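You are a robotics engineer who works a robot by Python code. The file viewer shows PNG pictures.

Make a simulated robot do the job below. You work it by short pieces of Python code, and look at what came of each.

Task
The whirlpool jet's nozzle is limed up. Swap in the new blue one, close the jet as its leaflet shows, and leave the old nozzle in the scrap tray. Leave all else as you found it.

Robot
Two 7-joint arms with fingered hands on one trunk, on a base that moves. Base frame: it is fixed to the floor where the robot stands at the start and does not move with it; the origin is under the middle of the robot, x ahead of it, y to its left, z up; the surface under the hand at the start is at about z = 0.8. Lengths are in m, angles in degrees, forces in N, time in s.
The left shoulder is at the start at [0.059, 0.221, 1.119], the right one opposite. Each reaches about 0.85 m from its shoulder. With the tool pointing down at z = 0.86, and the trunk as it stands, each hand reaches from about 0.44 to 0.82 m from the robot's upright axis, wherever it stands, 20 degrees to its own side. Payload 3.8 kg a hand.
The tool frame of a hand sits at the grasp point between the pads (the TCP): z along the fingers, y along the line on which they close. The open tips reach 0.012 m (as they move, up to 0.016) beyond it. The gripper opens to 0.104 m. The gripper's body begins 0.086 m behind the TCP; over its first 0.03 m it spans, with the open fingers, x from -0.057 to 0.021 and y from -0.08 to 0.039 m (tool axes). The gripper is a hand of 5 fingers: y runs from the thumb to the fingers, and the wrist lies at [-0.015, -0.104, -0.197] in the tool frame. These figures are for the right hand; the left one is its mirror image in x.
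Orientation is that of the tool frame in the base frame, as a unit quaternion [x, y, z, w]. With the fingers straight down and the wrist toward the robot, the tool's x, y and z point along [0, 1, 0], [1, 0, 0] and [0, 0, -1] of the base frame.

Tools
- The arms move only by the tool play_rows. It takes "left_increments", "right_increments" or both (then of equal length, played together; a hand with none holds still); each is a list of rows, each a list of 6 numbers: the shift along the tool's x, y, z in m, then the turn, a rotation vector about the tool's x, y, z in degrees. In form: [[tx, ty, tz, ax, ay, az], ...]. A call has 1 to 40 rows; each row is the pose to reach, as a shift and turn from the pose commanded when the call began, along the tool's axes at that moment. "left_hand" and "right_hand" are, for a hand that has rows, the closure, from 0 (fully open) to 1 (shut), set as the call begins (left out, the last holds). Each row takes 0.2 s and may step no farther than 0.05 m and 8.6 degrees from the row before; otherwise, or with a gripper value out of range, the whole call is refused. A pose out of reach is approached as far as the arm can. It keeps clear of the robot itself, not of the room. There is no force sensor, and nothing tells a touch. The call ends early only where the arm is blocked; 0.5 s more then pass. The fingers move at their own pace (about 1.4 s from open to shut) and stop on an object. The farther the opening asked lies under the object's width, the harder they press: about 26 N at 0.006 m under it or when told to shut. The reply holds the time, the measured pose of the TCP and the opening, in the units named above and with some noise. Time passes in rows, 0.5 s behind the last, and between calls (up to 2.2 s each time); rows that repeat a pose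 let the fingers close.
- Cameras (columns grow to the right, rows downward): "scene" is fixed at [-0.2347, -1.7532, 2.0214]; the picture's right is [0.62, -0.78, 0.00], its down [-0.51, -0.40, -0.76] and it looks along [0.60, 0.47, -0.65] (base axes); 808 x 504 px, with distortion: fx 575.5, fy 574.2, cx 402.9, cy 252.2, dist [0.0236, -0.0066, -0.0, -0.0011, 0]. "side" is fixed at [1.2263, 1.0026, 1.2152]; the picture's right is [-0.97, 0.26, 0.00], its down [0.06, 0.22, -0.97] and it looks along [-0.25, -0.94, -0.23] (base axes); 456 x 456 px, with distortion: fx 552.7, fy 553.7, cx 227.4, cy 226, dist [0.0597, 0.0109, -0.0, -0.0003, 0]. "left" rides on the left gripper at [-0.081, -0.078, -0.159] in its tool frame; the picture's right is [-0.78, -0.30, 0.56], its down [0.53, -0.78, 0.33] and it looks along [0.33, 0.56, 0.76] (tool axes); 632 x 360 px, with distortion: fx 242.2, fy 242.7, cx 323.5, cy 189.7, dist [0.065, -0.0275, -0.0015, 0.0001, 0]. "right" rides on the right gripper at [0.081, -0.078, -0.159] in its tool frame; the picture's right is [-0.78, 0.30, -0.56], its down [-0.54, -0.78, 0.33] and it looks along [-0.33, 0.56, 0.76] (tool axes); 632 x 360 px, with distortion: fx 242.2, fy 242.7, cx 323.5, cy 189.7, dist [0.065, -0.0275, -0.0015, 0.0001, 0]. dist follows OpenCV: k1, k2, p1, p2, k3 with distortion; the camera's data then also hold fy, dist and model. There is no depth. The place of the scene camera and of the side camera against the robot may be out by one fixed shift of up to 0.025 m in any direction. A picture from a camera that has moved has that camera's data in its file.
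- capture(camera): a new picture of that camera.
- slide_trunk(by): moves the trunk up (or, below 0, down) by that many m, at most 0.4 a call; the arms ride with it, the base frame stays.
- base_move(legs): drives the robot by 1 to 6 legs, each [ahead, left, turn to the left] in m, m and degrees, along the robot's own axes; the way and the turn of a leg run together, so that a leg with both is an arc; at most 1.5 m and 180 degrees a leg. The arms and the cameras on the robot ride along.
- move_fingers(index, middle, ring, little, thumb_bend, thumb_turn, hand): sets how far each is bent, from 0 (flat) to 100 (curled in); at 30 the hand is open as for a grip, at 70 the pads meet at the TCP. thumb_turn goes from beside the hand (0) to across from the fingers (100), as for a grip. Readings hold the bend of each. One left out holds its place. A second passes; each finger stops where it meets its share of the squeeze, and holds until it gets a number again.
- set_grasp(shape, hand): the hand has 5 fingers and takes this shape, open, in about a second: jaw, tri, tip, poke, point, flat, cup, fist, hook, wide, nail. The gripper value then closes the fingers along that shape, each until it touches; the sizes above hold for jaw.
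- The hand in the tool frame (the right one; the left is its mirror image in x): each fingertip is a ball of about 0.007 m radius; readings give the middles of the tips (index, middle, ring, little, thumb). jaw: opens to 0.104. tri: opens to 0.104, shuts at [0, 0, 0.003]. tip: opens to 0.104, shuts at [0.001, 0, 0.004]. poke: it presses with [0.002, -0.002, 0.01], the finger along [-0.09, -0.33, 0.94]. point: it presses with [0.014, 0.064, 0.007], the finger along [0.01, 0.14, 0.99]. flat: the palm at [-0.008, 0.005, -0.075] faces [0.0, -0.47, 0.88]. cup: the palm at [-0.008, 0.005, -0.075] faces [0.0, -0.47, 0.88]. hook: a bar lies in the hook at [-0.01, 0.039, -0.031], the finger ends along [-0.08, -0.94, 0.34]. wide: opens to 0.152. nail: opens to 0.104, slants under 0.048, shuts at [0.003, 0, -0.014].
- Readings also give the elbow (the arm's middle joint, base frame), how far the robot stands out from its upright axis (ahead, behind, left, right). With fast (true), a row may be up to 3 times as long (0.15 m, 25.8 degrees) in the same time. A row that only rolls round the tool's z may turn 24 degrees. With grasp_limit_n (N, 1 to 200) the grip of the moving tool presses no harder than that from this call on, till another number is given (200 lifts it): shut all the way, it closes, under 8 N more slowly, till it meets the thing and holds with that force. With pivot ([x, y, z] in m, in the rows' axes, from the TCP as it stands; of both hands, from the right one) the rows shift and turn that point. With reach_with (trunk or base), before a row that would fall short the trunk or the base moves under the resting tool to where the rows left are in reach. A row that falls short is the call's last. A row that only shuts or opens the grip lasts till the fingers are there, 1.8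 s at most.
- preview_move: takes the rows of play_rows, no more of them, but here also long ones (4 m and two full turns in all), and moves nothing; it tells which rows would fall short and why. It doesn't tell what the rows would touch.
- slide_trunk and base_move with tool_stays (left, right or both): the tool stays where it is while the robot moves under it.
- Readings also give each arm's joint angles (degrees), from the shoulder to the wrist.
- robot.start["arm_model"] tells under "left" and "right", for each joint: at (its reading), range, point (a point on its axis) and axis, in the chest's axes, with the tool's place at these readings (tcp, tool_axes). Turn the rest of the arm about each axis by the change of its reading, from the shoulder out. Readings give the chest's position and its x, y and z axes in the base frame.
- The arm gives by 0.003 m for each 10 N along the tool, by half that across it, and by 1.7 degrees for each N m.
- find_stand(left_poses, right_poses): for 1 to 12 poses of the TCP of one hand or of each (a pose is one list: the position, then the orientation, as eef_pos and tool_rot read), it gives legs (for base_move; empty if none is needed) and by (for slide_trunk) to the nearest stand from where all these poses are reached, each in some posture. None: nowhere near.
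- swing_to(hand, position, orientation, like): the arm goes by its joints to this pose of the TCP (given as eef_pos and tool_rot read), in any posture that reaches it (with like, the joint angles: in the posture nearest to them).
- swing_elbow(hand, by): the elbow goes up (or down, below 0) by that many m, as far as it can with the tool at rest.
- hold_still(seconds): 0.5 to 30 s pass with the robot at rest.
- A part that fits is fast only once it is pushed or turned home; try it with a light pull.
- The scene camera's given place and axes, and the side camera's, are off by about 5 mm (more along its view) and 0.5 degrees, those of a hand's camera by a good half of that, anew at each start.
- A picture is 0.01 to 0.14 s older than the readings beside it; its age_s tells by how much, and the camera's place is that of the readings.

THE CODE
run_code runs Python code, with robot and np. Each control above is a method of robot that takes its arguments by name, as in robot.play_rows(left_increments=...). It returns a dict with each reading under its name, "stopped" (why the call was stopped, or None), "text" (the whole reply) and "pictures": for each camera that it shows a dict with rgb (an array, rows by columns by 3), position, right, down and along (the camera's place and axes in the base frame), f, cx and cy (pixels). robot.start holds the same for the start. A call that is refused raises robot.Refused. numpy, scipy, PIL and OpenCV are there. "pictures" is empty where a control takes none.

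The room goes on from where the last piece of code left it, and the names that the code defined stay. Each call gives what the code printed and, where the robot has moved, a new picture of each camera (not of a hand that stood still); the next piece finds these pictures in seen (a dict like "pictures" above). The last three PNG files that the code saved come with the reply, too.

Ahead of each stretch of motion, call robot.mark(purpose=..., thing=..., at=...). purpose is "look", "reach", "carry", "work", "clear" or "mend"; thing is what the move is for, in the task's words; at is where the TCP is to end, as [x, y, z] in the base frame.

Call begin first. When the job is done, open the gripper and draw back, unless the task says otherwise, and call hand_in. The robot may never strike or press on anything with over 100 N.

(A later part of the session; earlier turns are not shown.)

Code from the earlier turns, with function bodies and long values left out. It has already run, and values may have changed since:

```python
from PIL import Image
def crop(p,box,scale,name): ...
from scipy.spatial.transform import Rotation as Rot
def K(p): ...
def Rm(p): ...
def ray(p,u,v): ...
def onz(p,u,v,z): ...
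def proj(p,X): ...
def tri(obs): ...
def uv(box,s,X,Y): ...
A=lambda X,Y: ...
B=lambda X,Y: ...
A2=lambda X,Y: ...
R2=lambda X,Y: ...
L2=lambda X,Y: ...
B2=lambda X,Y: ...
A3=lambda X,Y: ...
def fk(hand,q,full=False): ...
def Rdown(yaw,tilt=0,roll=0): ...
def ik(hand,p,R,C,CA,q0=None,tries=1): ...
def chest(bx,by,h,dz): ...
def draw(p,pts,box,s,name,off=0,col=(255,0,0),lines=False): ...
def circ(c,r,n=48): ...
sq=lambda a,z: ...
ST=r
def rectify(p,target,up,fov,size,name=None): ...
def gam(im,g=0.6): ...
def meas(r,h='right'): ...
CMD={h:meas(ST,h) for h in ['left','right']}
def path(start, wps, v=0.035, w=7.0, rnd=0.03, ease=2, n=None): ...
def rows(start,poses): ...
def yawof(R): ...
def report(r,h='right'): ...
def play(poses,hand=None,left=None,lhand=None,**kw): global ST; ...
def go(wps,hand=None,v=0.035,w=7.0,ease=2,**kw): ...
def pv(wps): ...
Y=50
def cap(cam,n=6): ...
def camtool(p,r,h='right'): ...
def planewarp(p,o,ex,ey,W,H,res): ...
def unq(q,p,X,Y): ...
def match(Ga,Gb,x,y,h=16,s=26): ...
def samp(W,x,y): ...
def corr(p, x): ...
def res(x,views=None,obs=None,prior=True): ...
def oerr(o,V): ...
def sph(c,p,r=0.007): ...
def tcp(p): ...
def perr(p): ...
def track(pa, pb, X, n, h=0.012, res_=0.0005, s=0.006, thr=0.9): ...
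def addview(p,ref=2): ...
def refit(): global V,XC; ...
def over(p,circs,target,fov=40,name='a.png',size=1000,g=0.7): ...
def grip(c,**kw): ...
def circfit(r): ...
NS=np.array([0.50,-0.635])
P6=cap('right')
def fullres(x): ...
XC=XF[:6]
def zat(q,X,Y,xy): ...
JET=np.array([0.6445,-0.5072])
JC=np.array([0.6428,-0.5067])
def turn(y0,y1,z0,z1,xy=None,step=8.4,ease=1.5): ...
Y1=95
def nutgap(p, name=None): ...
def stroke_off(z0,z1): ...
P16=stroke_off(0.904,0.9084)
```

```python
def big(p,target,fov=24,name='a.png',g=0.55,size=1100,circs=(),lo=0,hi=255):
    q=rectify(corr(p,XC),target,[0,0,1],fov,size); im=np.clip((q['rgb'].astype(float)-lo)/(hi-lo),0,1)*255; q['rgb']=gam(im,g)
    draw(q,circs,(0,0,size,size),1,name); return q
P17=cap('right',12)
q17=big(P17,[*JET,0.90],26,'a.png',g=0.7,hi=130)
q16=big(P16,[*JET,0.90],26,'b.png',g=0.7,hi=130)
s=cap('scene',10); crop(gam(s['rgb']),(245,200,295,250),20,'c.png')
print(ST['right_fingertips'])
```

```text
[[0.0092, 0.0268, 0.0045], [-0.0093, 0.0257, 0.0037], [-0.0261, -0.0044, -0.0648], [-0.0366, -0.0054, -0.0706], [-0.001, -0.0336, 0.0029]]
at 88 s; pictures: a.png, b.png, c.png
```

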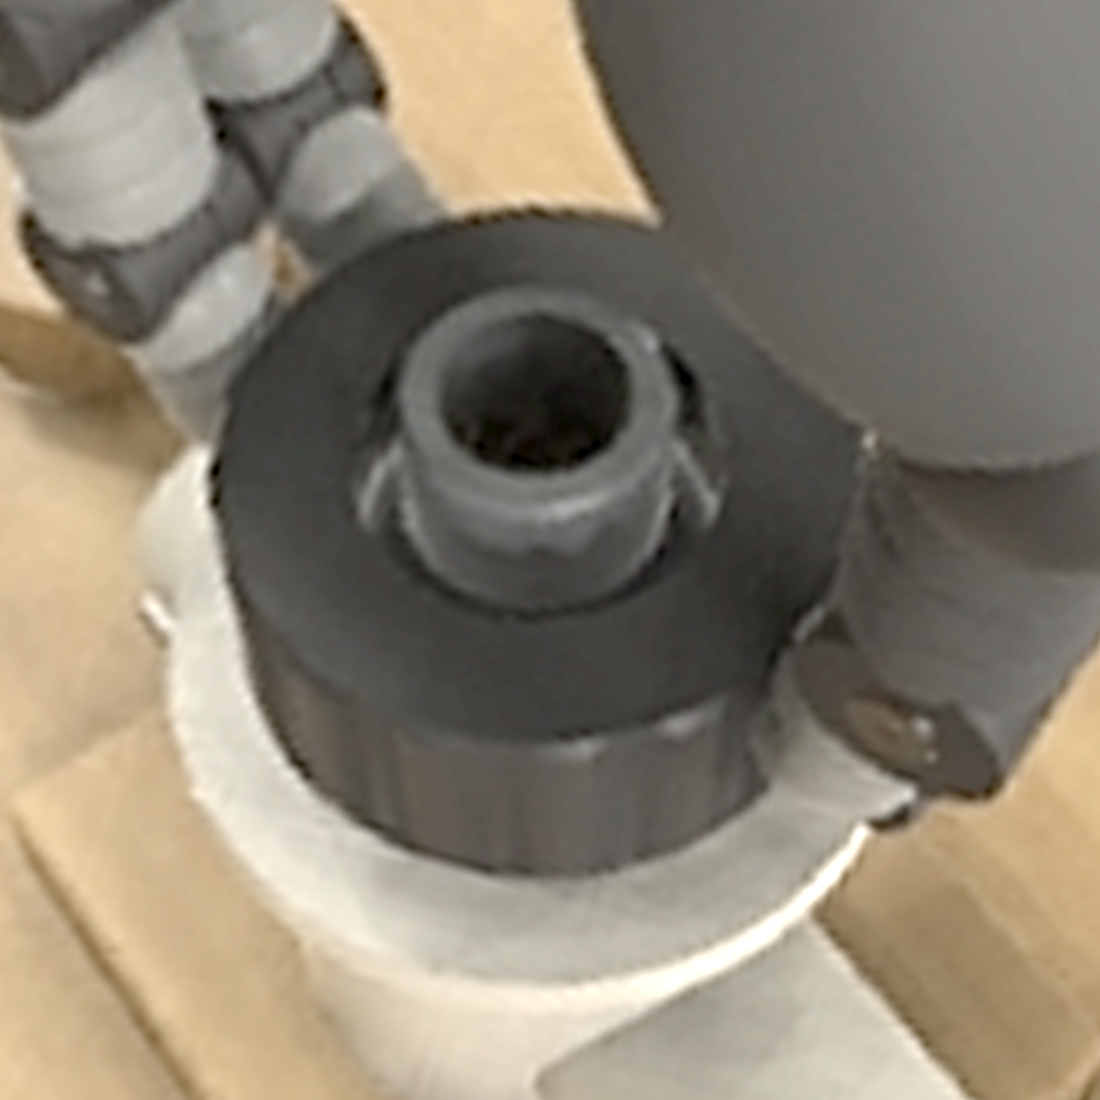

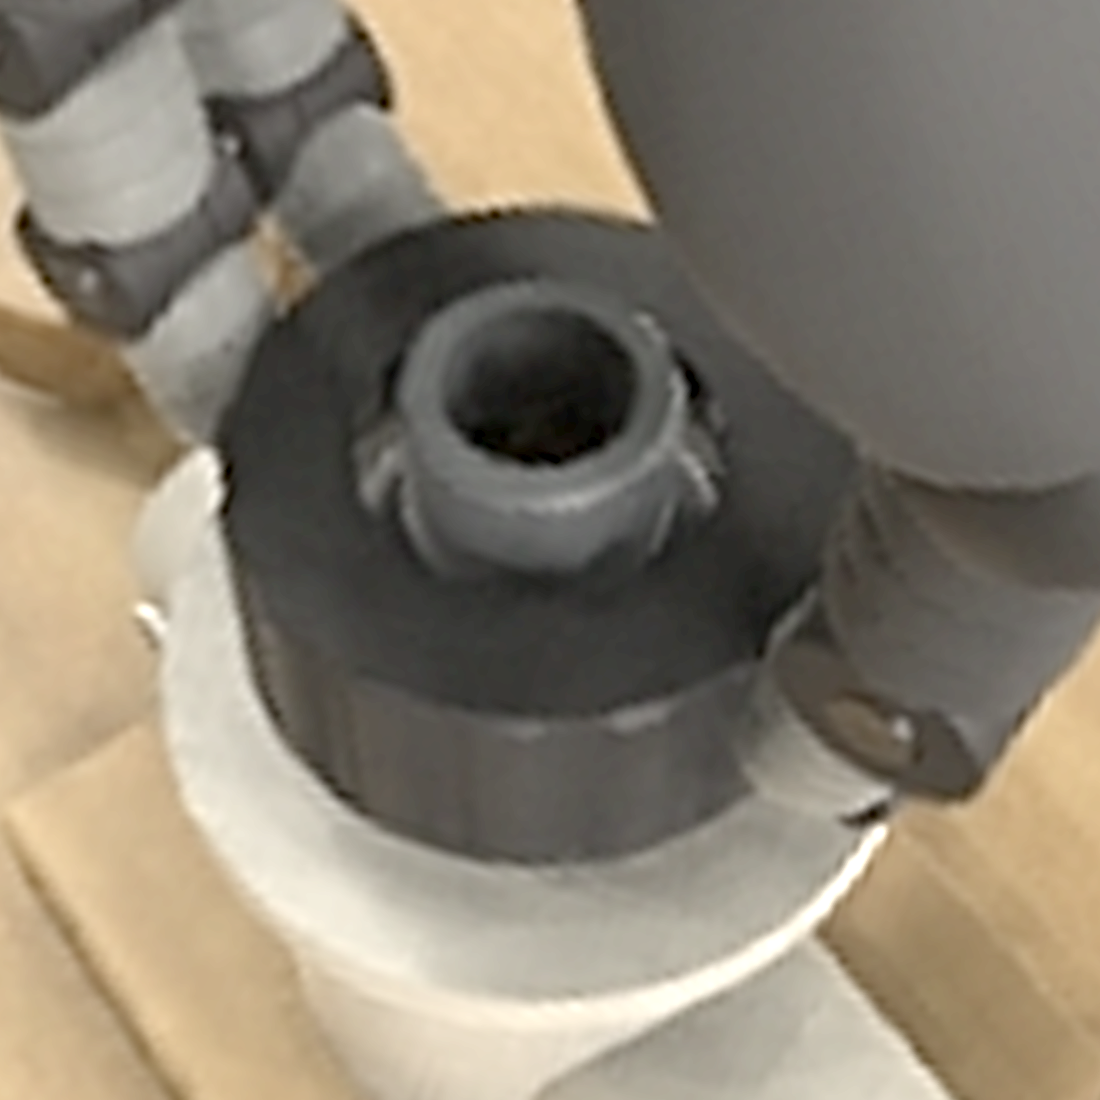

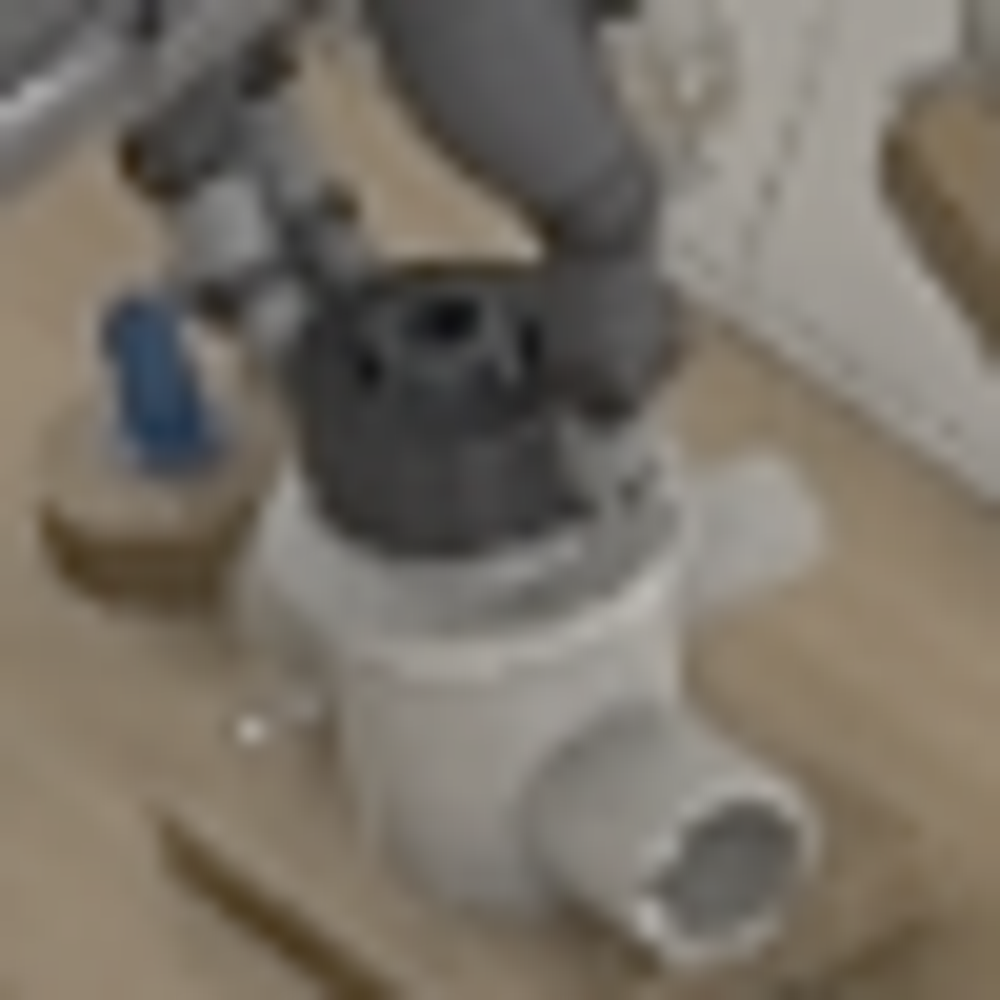

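```python
robot.mark(purpose='carry',thing='black nut of the whirlpool jet',at=[*NS,0.818])
c1=JC+np.array([0,0.0022])
wp=[([*c1,0.916],Rdown(Y1),0.008),([*c1,0.955],Rdown(Y1-10),0.02)]
r=go(wp,ease=1); print(circfit(r))
P18=cap('right'); print(perr(P18))
big(P18,[*JET,0.915],40,'a.png')
crop(cap('side'),(255,165,325,245),12,'c.png')
```

```text
right t 89.3 stopped None pos [ 0.643  -0.5065  0.9552] err mm [ 0.2 -2.   0.2] rot err [-0.1  0.2  0.1] open 0.0386 bend [55.0, 56.0, 100.0, 100.0, 55.0, 100.0] q [68.1, 36.7, -44.0, 56.6, 91.7, -90.9, -73.5]
(array([ 0.0024, -0.0028]), np.float64(0.030379221331971438))
(array([ 0.6433, -0.5061,  0.9559]), array([ 0.52, -1.57,  0.94]), array([-0.07,  0.24,  0.11]))
at 89 s; pictures: scene, right, side, a.png, c.png
```

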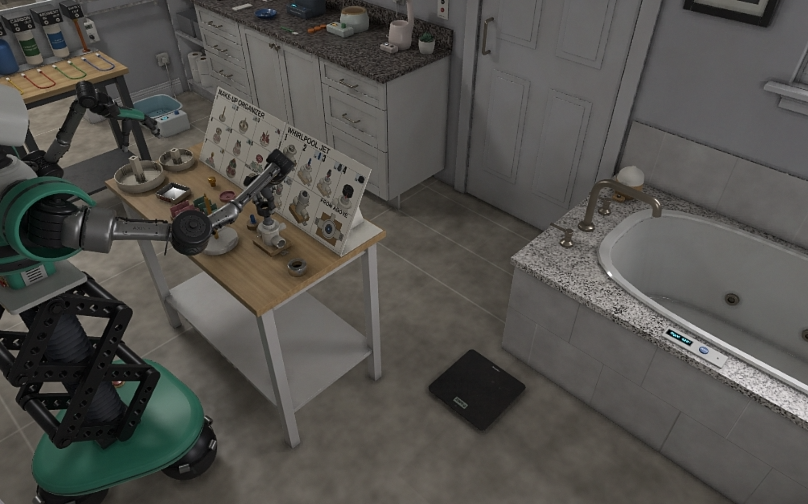

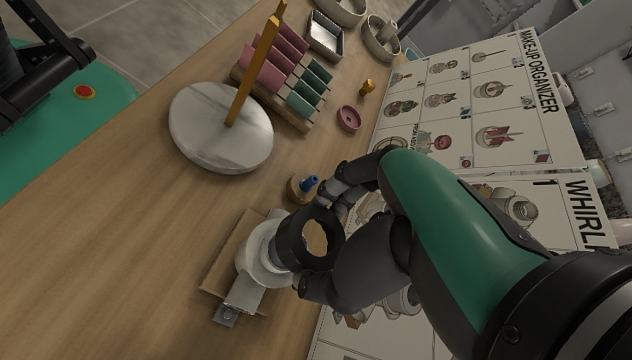

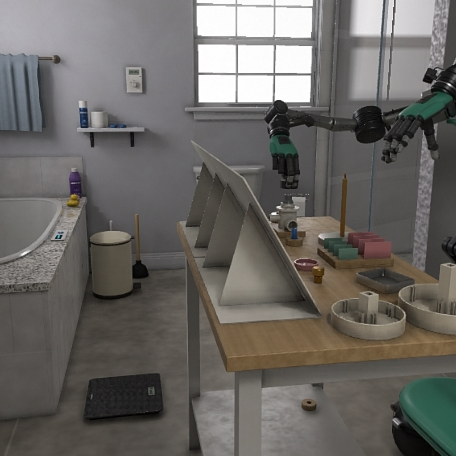

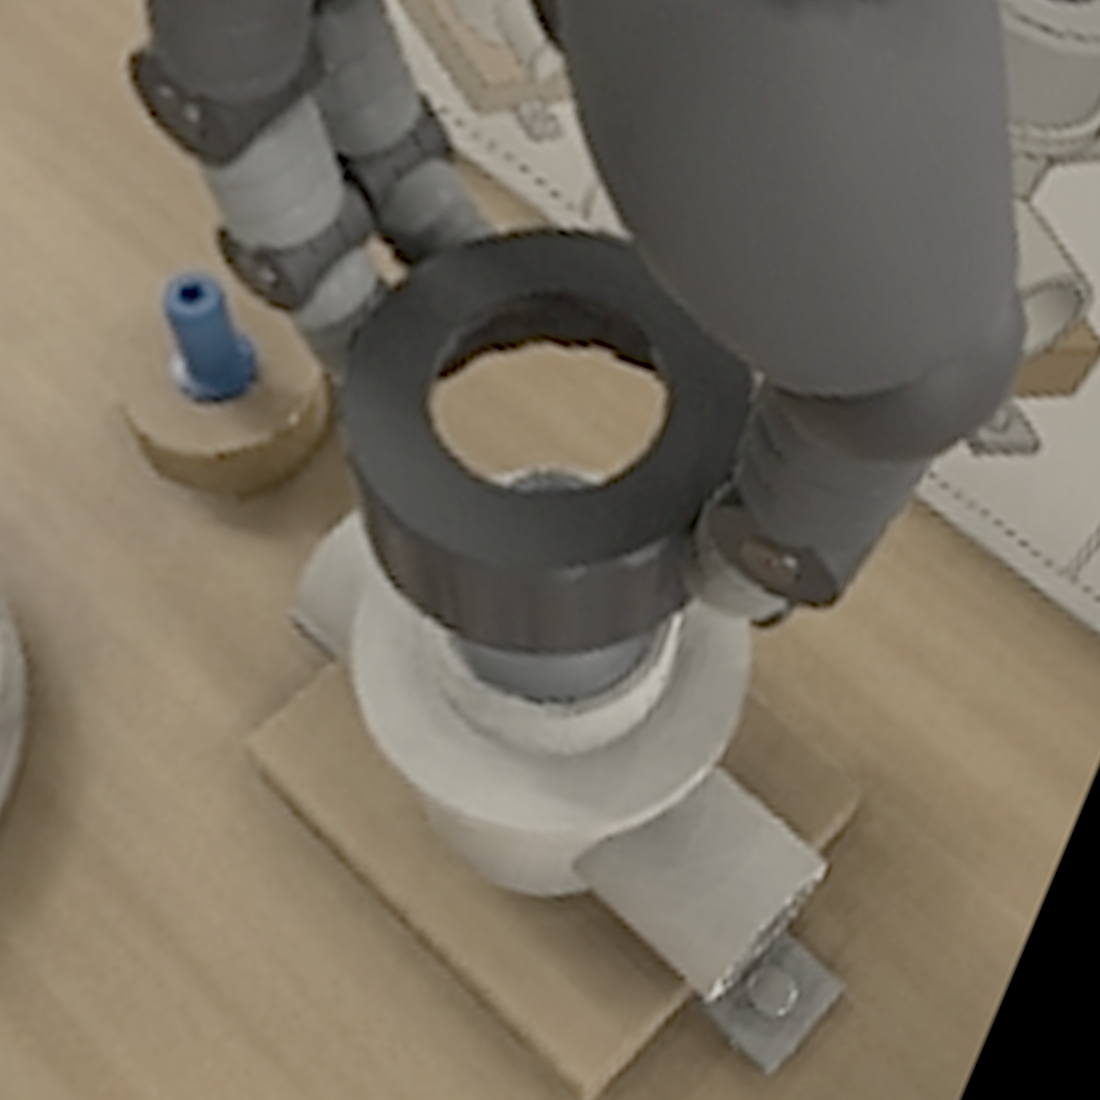

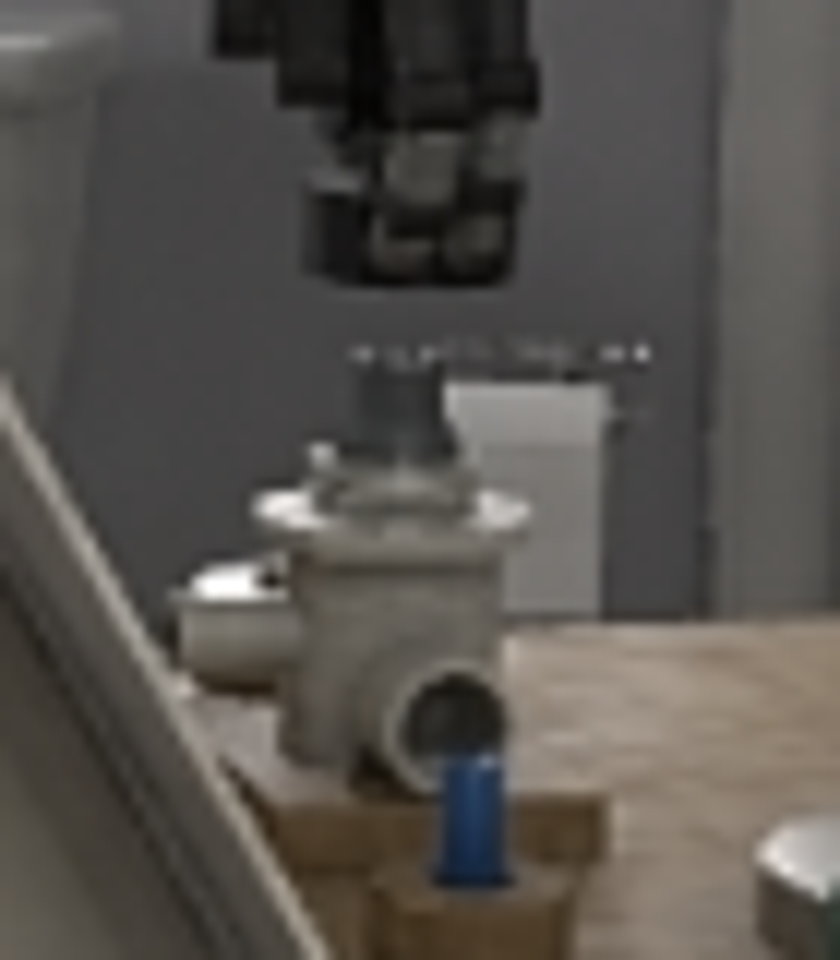

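```python
robot.mark(purpose='carry',thing='black nut of the whirlpool jet',at=[*NS,0.8175])
wp=[([0.53,-0.605,0.94],Rdown(58),0.04),([*NS,0.875],Rdown(Y),0.035),([*NS,0.83],Rdown(Y),0.025),([*NS,0.8175],Rdown(Y),0.007)]
pv(wp)
r=go(wp); print(circfit(r))
P19=cap('right'); print(perr(P19))
big(P19,[*NS,0.815],36,'a.png')
```

```text
every row is in reach
right fingertips at the last pose, as now bent (base frame): [[0.511, -0.609, 0.813], [0.524, -0.62, 0.813], [0.518, -0.655, 0.882], [0.525, -0.663, 0.888], [0.479, -0.66, 0.814]]
right t 92.1 stopped None pos [ 0.5001 -0.635   0.8181] err mm [0.1 0.  0.6] rot err [0.  0.4 0. ] open 0.0387 bend [55.0, 56.0, 100.0, 100.0, 55.0, 100.0] q [18.6, 77.1, -34.5, 93.1, 107.7, -45.6, -56.7]
(array([ 0.0013, -0.0033]), np.float64(0.029856904005648614))
(array([ 0.4999, -0.6349,  0.8176]), array([-0.1 ,  0.07,  0.13]), array([-0.  ,  0.29, -0.01]))
at 92 s; pictures: scene, right, side, a.png
```

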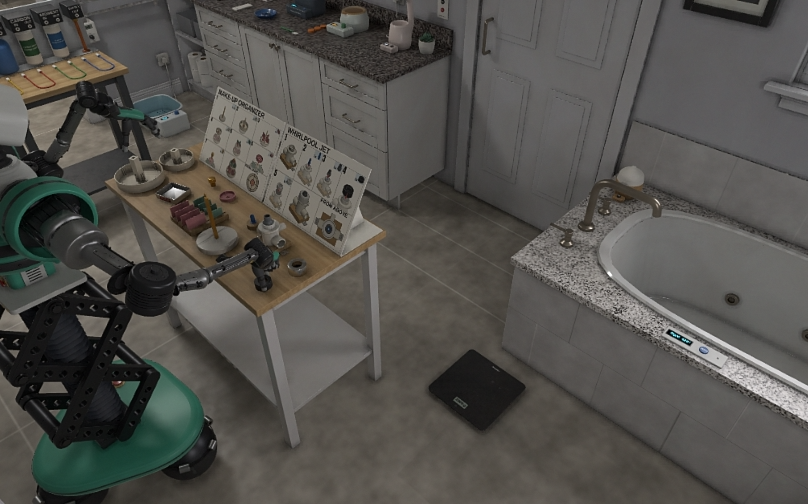

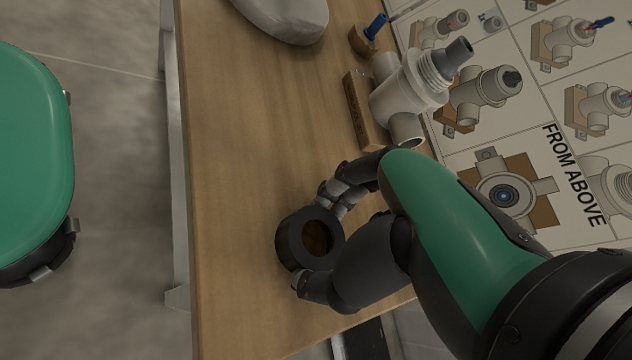

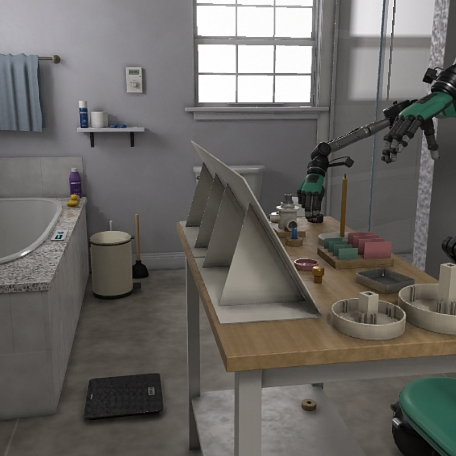

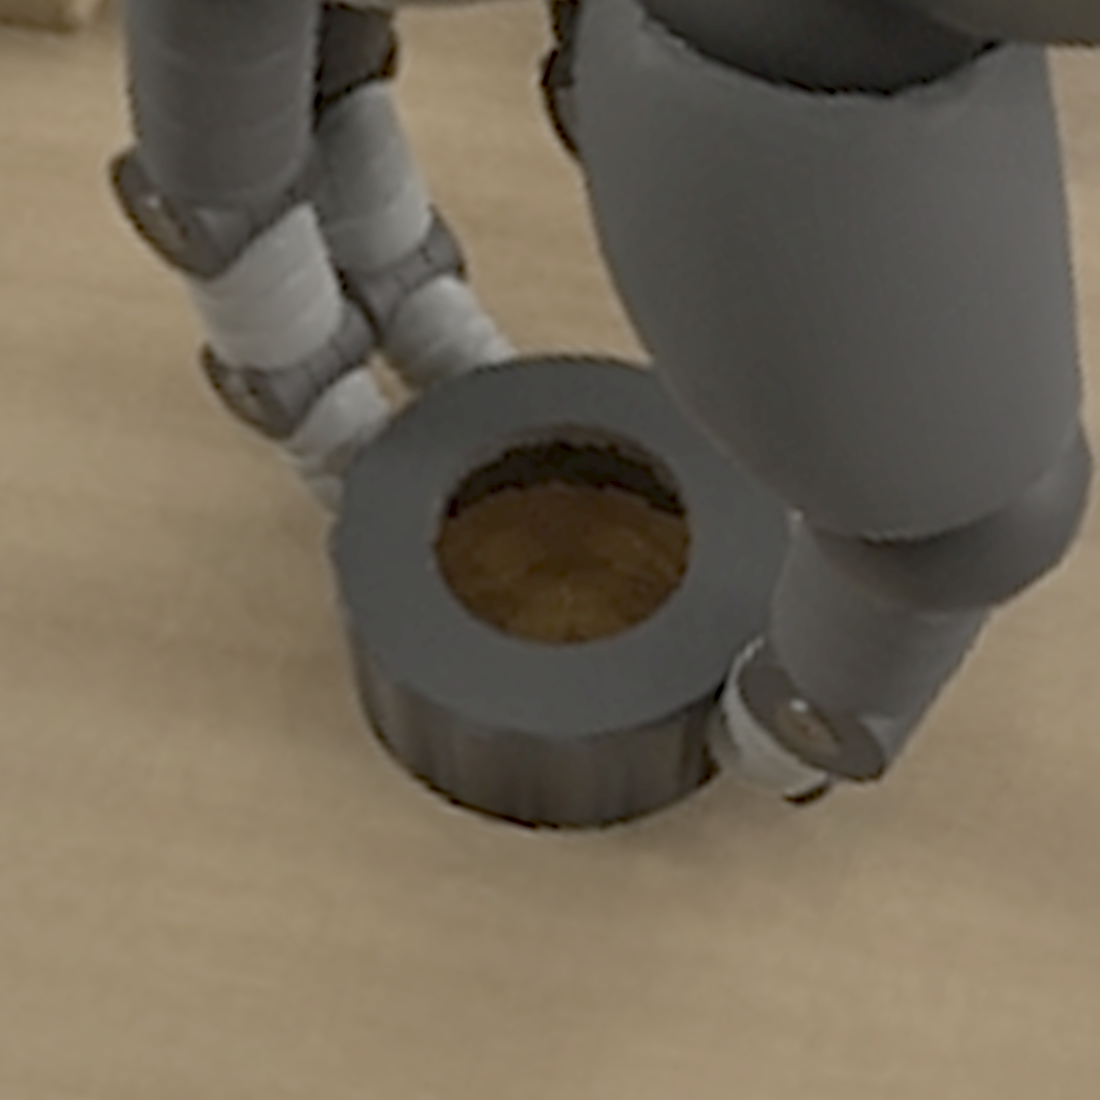

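```python
robot.mark(purpose='clear',thing='black nut of the whirlpool jet',at=[*NS,0.8175])
r=grip(0.3)
P20=cap('right',10); print(perr(P20))
JET=np.array([0.6438,-0.5066])
cs=[circ([*JET,0.9214],0.011),circ([*JET,0.882],0.0345),circ([*JET,0.895],0.02)]
big(P20,[*JET,0.895],22,'a.png',circs=cs,g=0.7)
big(P20,[*NS,0.815],36,'b.png',circs=[circ([*NS,0.824],0.026),circ([*NS,0.802],0.026)])
q=rectify(P6,[0.868,-0.575,0.985],[0,0,1],18,900); Image.fromarray(gam(q['rgb'],0.7)).save('c.png')
```

```text
right t 93.6 stopped None pos [ 0.5004 -0.6353  0.8183] err mm [ 0.4 -0.3  0.8] rot err [0.  0.4 0. ] open 0.0737 bend [42.0, 42.0, 96.0, 97.0, 41.0, 99.0] q [18.7, 77.1, -34.4, 93.0, 107.7, -45.7, -56.7]
[[ 0.0089  0.0438  0.0039]
 [-0.0092  0.0433  0.0047]
 [ 0.0002 -0.0443  0.003 ]]
(array([ 0.5002, -0.6352,  0.8178]), array([ 0.23, -0.17,  0.35]), array([ 0.02,  0.28, -0.01]))
at 94 s; pictures: scene, right, side, a.png, b.png, c.png
```

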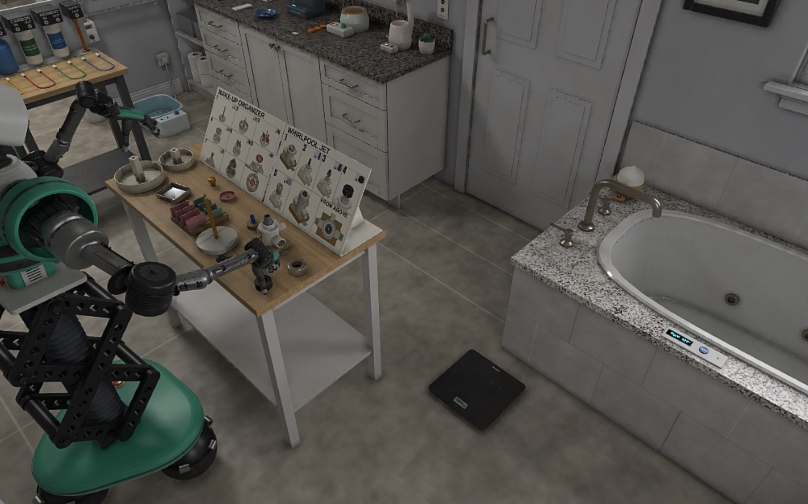

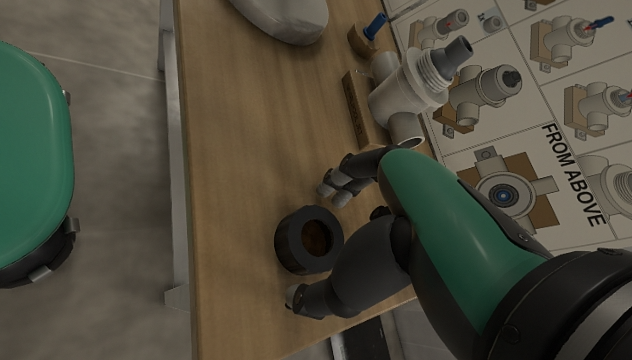

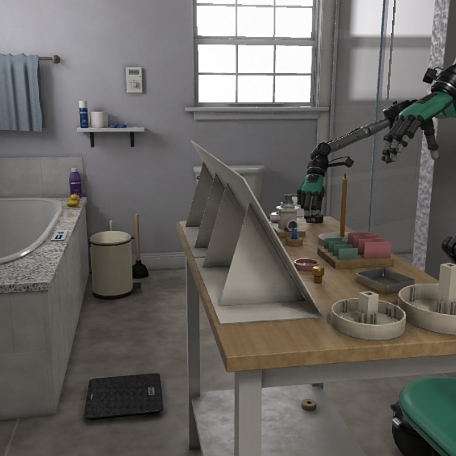

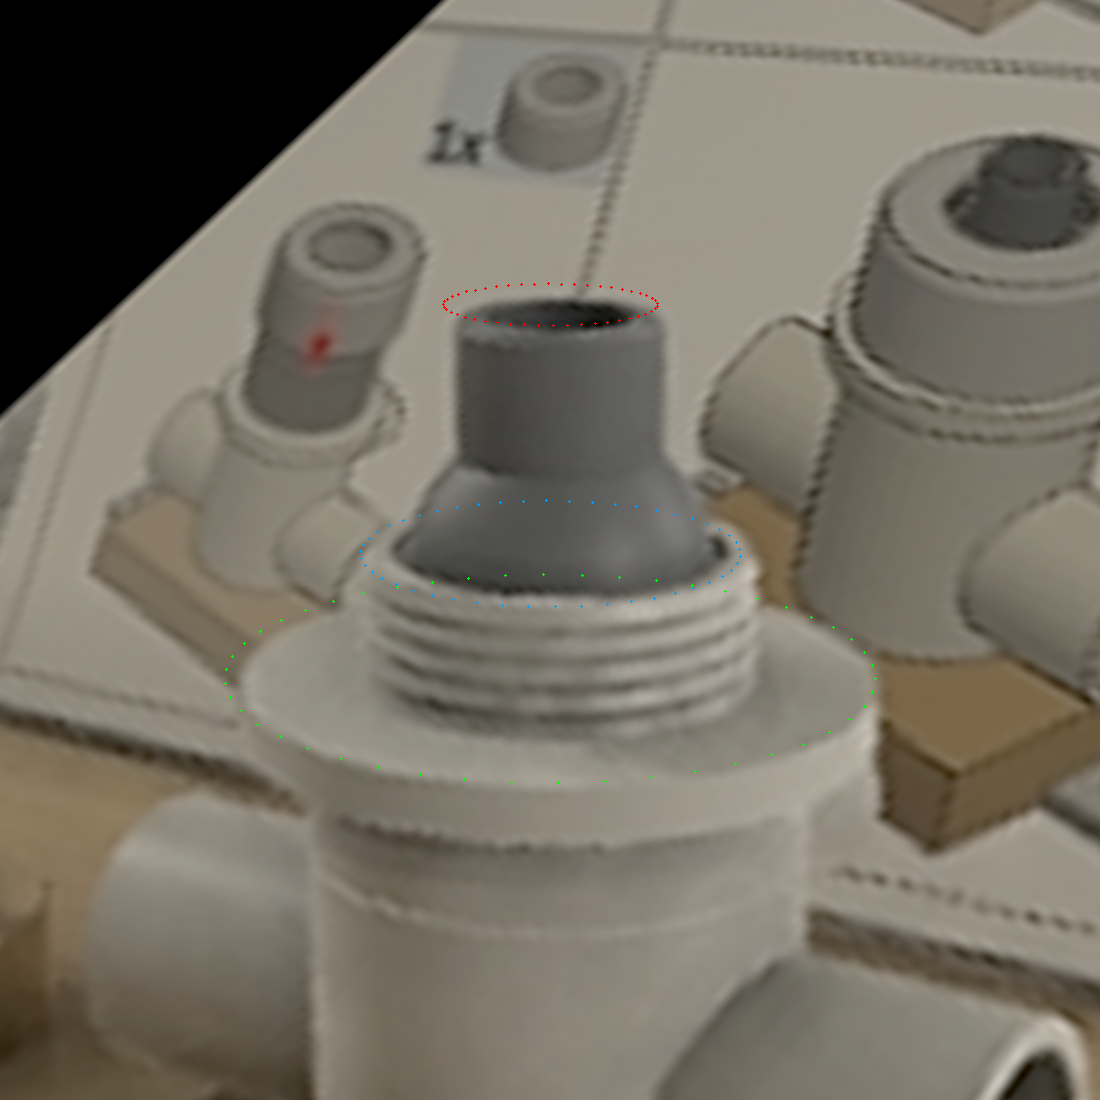

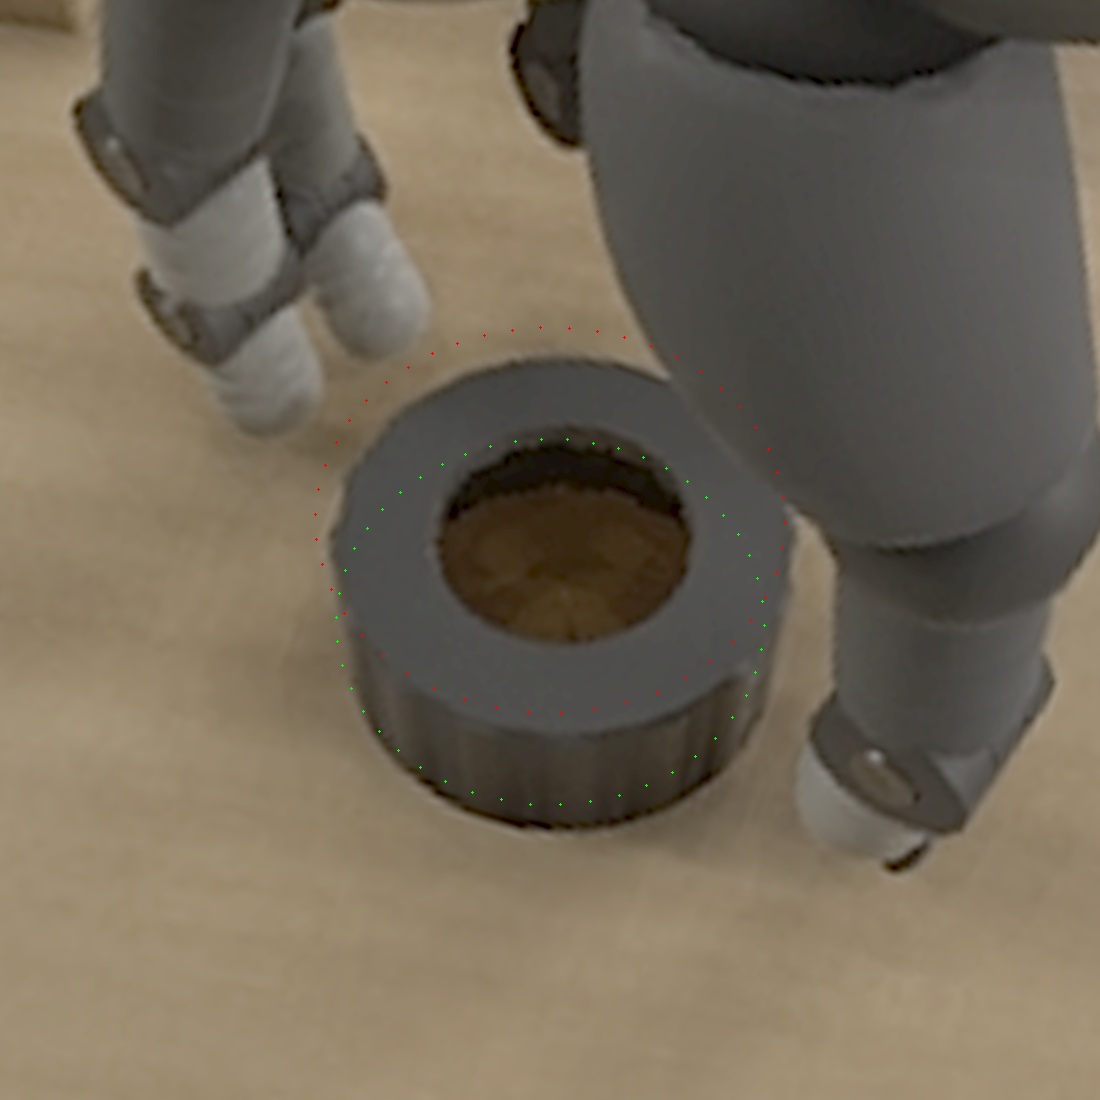

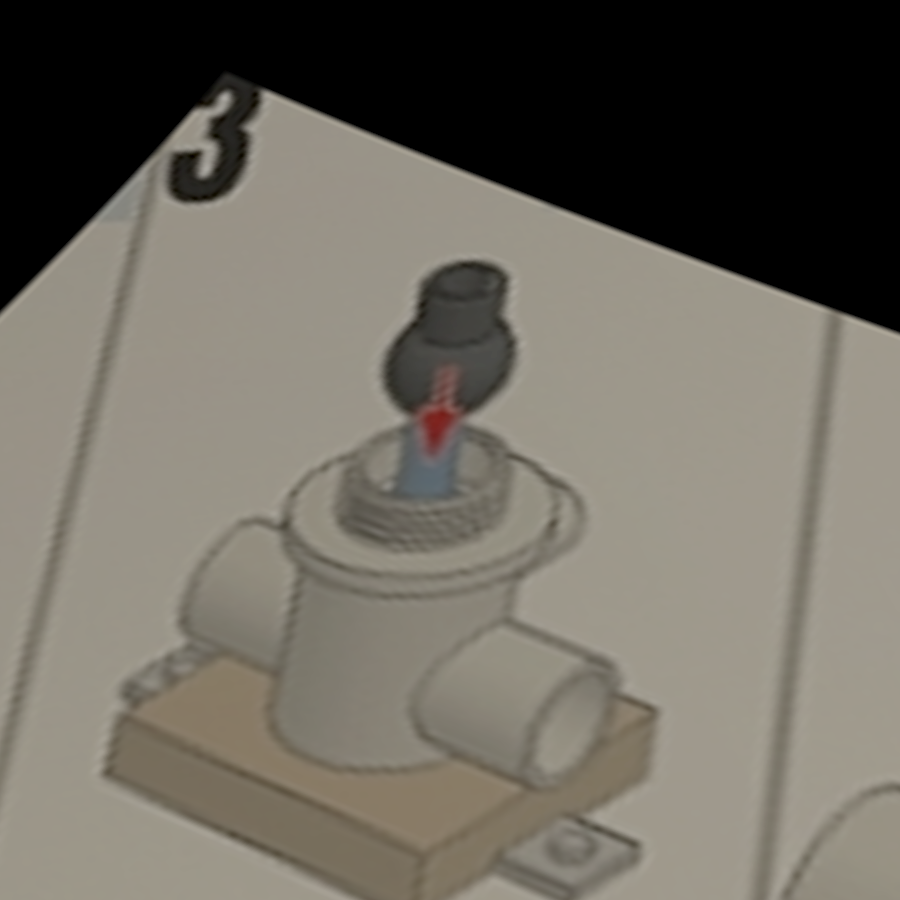

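```python
robot.mark(purpose='clear',thing='black nut of the whirlpool jet',at=[*NS,0.87])
wp=[([*NS,0.87],Rdown(Y),0.03),([0.56,-0.58,0.955],Rdown(Y),0.04),([*JC,0.96],Rdown(Y),0.04),([*JC,0.945],Rdown(Y),0.02)]
robot.mark(purpose='reach',thing='eyeball of the whirlpool jet',at=[*JC,0.9155])
r=go(wp)
P21=cap('right',8); print(perr(P21))
cs=[circ([*JET,0.920],0.0105),circ([*JET,0.882],0.034),circ([*JET,0.896],0.0195)]
q21=big(P21,[*JET,0.90],26,'a.png',circs=cs,g=0.7)
```

```text
right t 96.2 stopped None pos [ 0.6431 -0.507   0.9453] err mm [ 0.3 -0.3  0.3] rot err [0.  0.5 0. ] open 0.0738 bend [42.0, 42.0, 95.0, 96.0, 41.0, 99.0] q [55.3, 46.9, -39.5, 80.4, 80.1, -71.5, -32.6]
(array([ 0.644 , -0.5071,  0.9458]), array([ 1.17, -0.37,  0.85]), array([0.05, 0.34, 0.  ]))
at 96 s; pictures: scene, right, side, a.png
```

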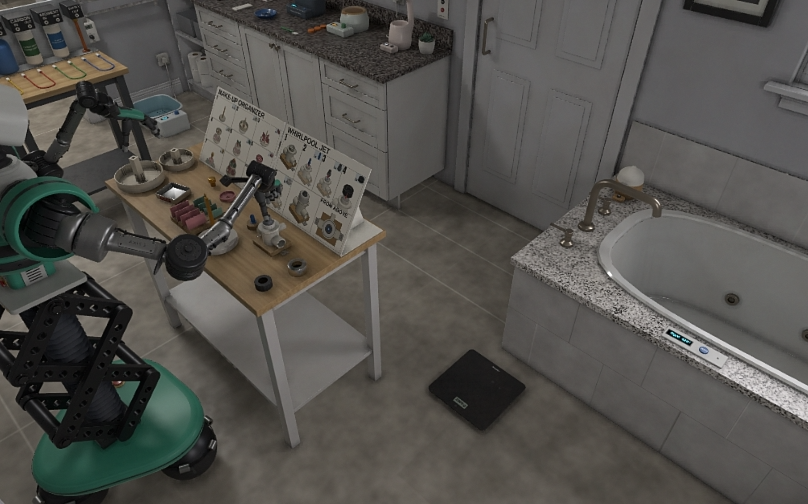

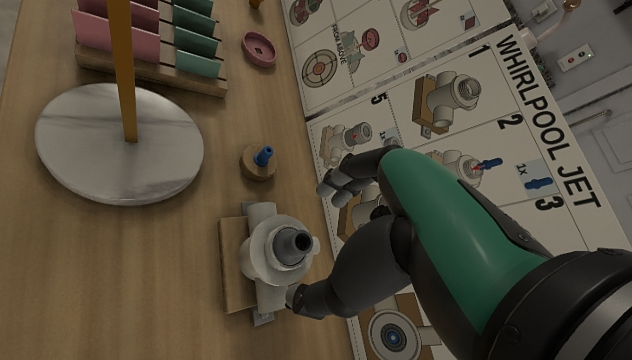

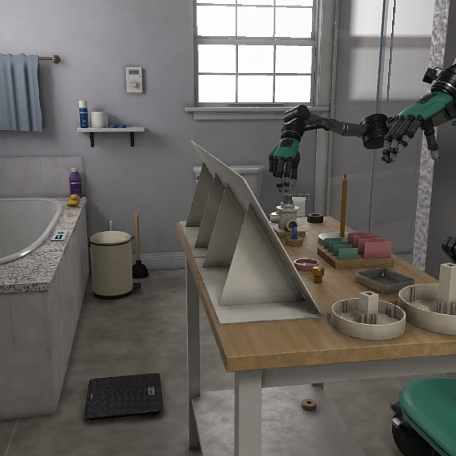

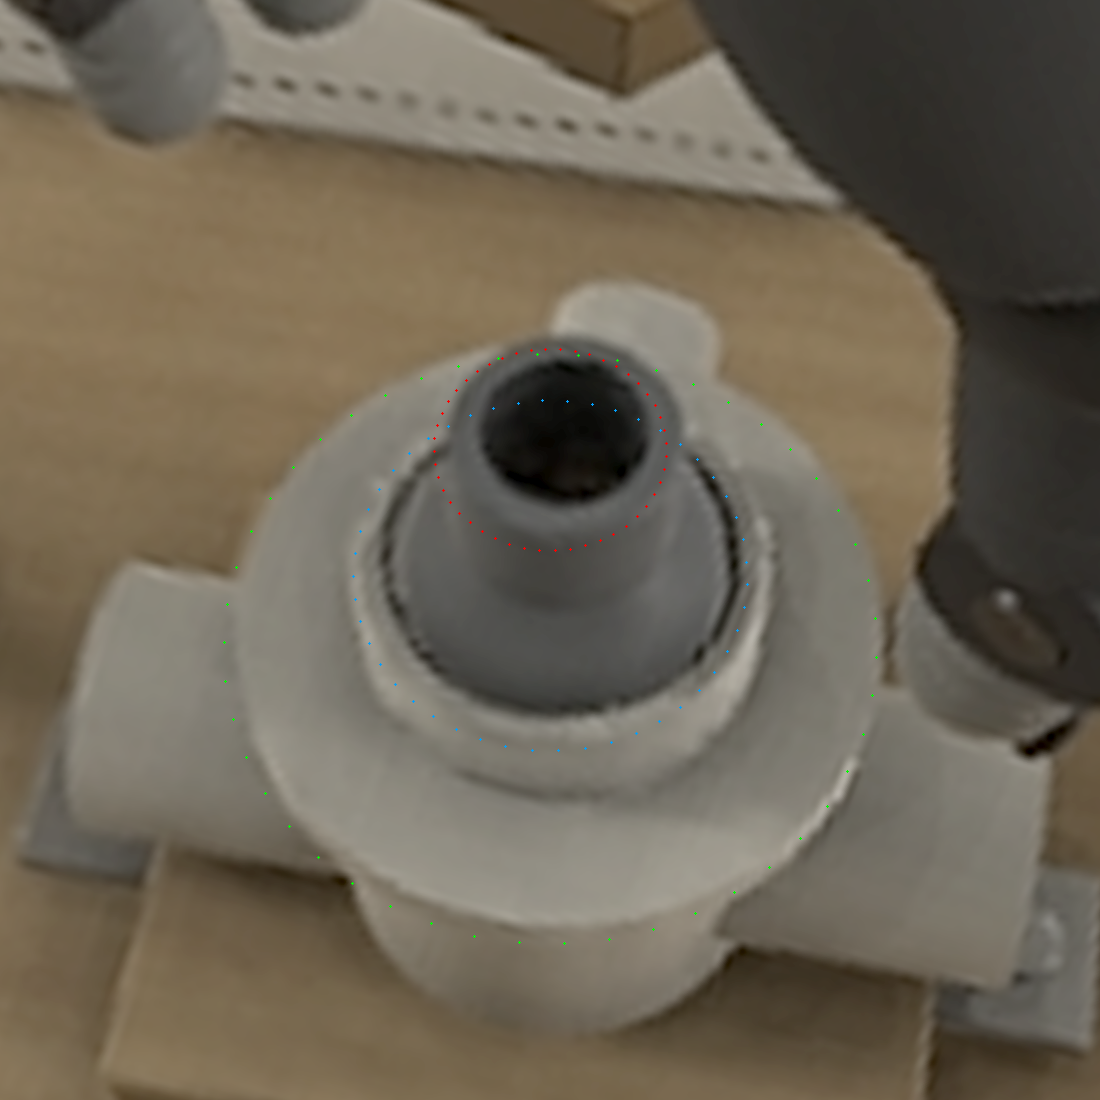

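```python
CMD['right']=(CMD['right'][0],Rot.from_rotvec(np.radians([0,0.3,0])).as_matrix()@CMD['right'][1])
JE=np.array([0.6438,-0.5072])
robot.mark(purpose='reach',thing='eyeball of the whirlpool jet',at=[*JE,0.9145])
r=go([([*JE,0.9145],Rdown(Y),0.012)],hand=0.6,ease=1)
P22=cap('right',8); print(perr(P22))
big(P22,[*JET,0.905],34,'a.png',circs=cs,g=0.7)
r=grip(1.0,grasp_limit_n=12); print(circfit(r))
P23=cap('right',8); print(perr(P23))
big(P23,[*JET,0.905],34,'b.png',circs=cs,g=0.7);
```

```text
right t 97.5 stopped None pos [ 0.6459 -0.5081  0.9146] err mm [ 2.1 -0.9  0.1] rot err [-0.1 -0.2  0. ] open 0.0404 bend [54.0, 55.0, 95.0, 96.0, 54.0, 100.0] q [52.4, 46.3, -39.7, 79.1, 79.3, -67.9, -35.0]
(array([ 0.6448, -0.5078,  0.9156]), array([ 0.96, -0.58,  1.05]), array([-0.08, -0.34, -0.07]))
right t 99.4 stopped None pos [ 0.6463 -0.5079  0.9148] err mm [ 2.5 -0.7  0.3] rot err [-0.  -0.4  0. ] open 0.0139 bend [64.0, 66.0, 98.0, 99.0, 63.0, 100.0] q [52.4, 46.3, -39.7, 79.1, 79.4, -67.8, -35.0]
[[ 0.0092  0.0134  0.0042]
 [-0.0094  0.0116  0.0039]
 [ 0.0001 -0.0162  0.0026]]
(array([ 0.0011, -0.0003]), np.float64(0.015912926287859244))
(array([ 0.6451, -0.5075,  0.9158]), array([ 1.33, -0.28,  1.28]), array([-0.04, -0.4 , -0.08]))
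at 99 s; pictures: scene, right, side, a.png, b.png
```

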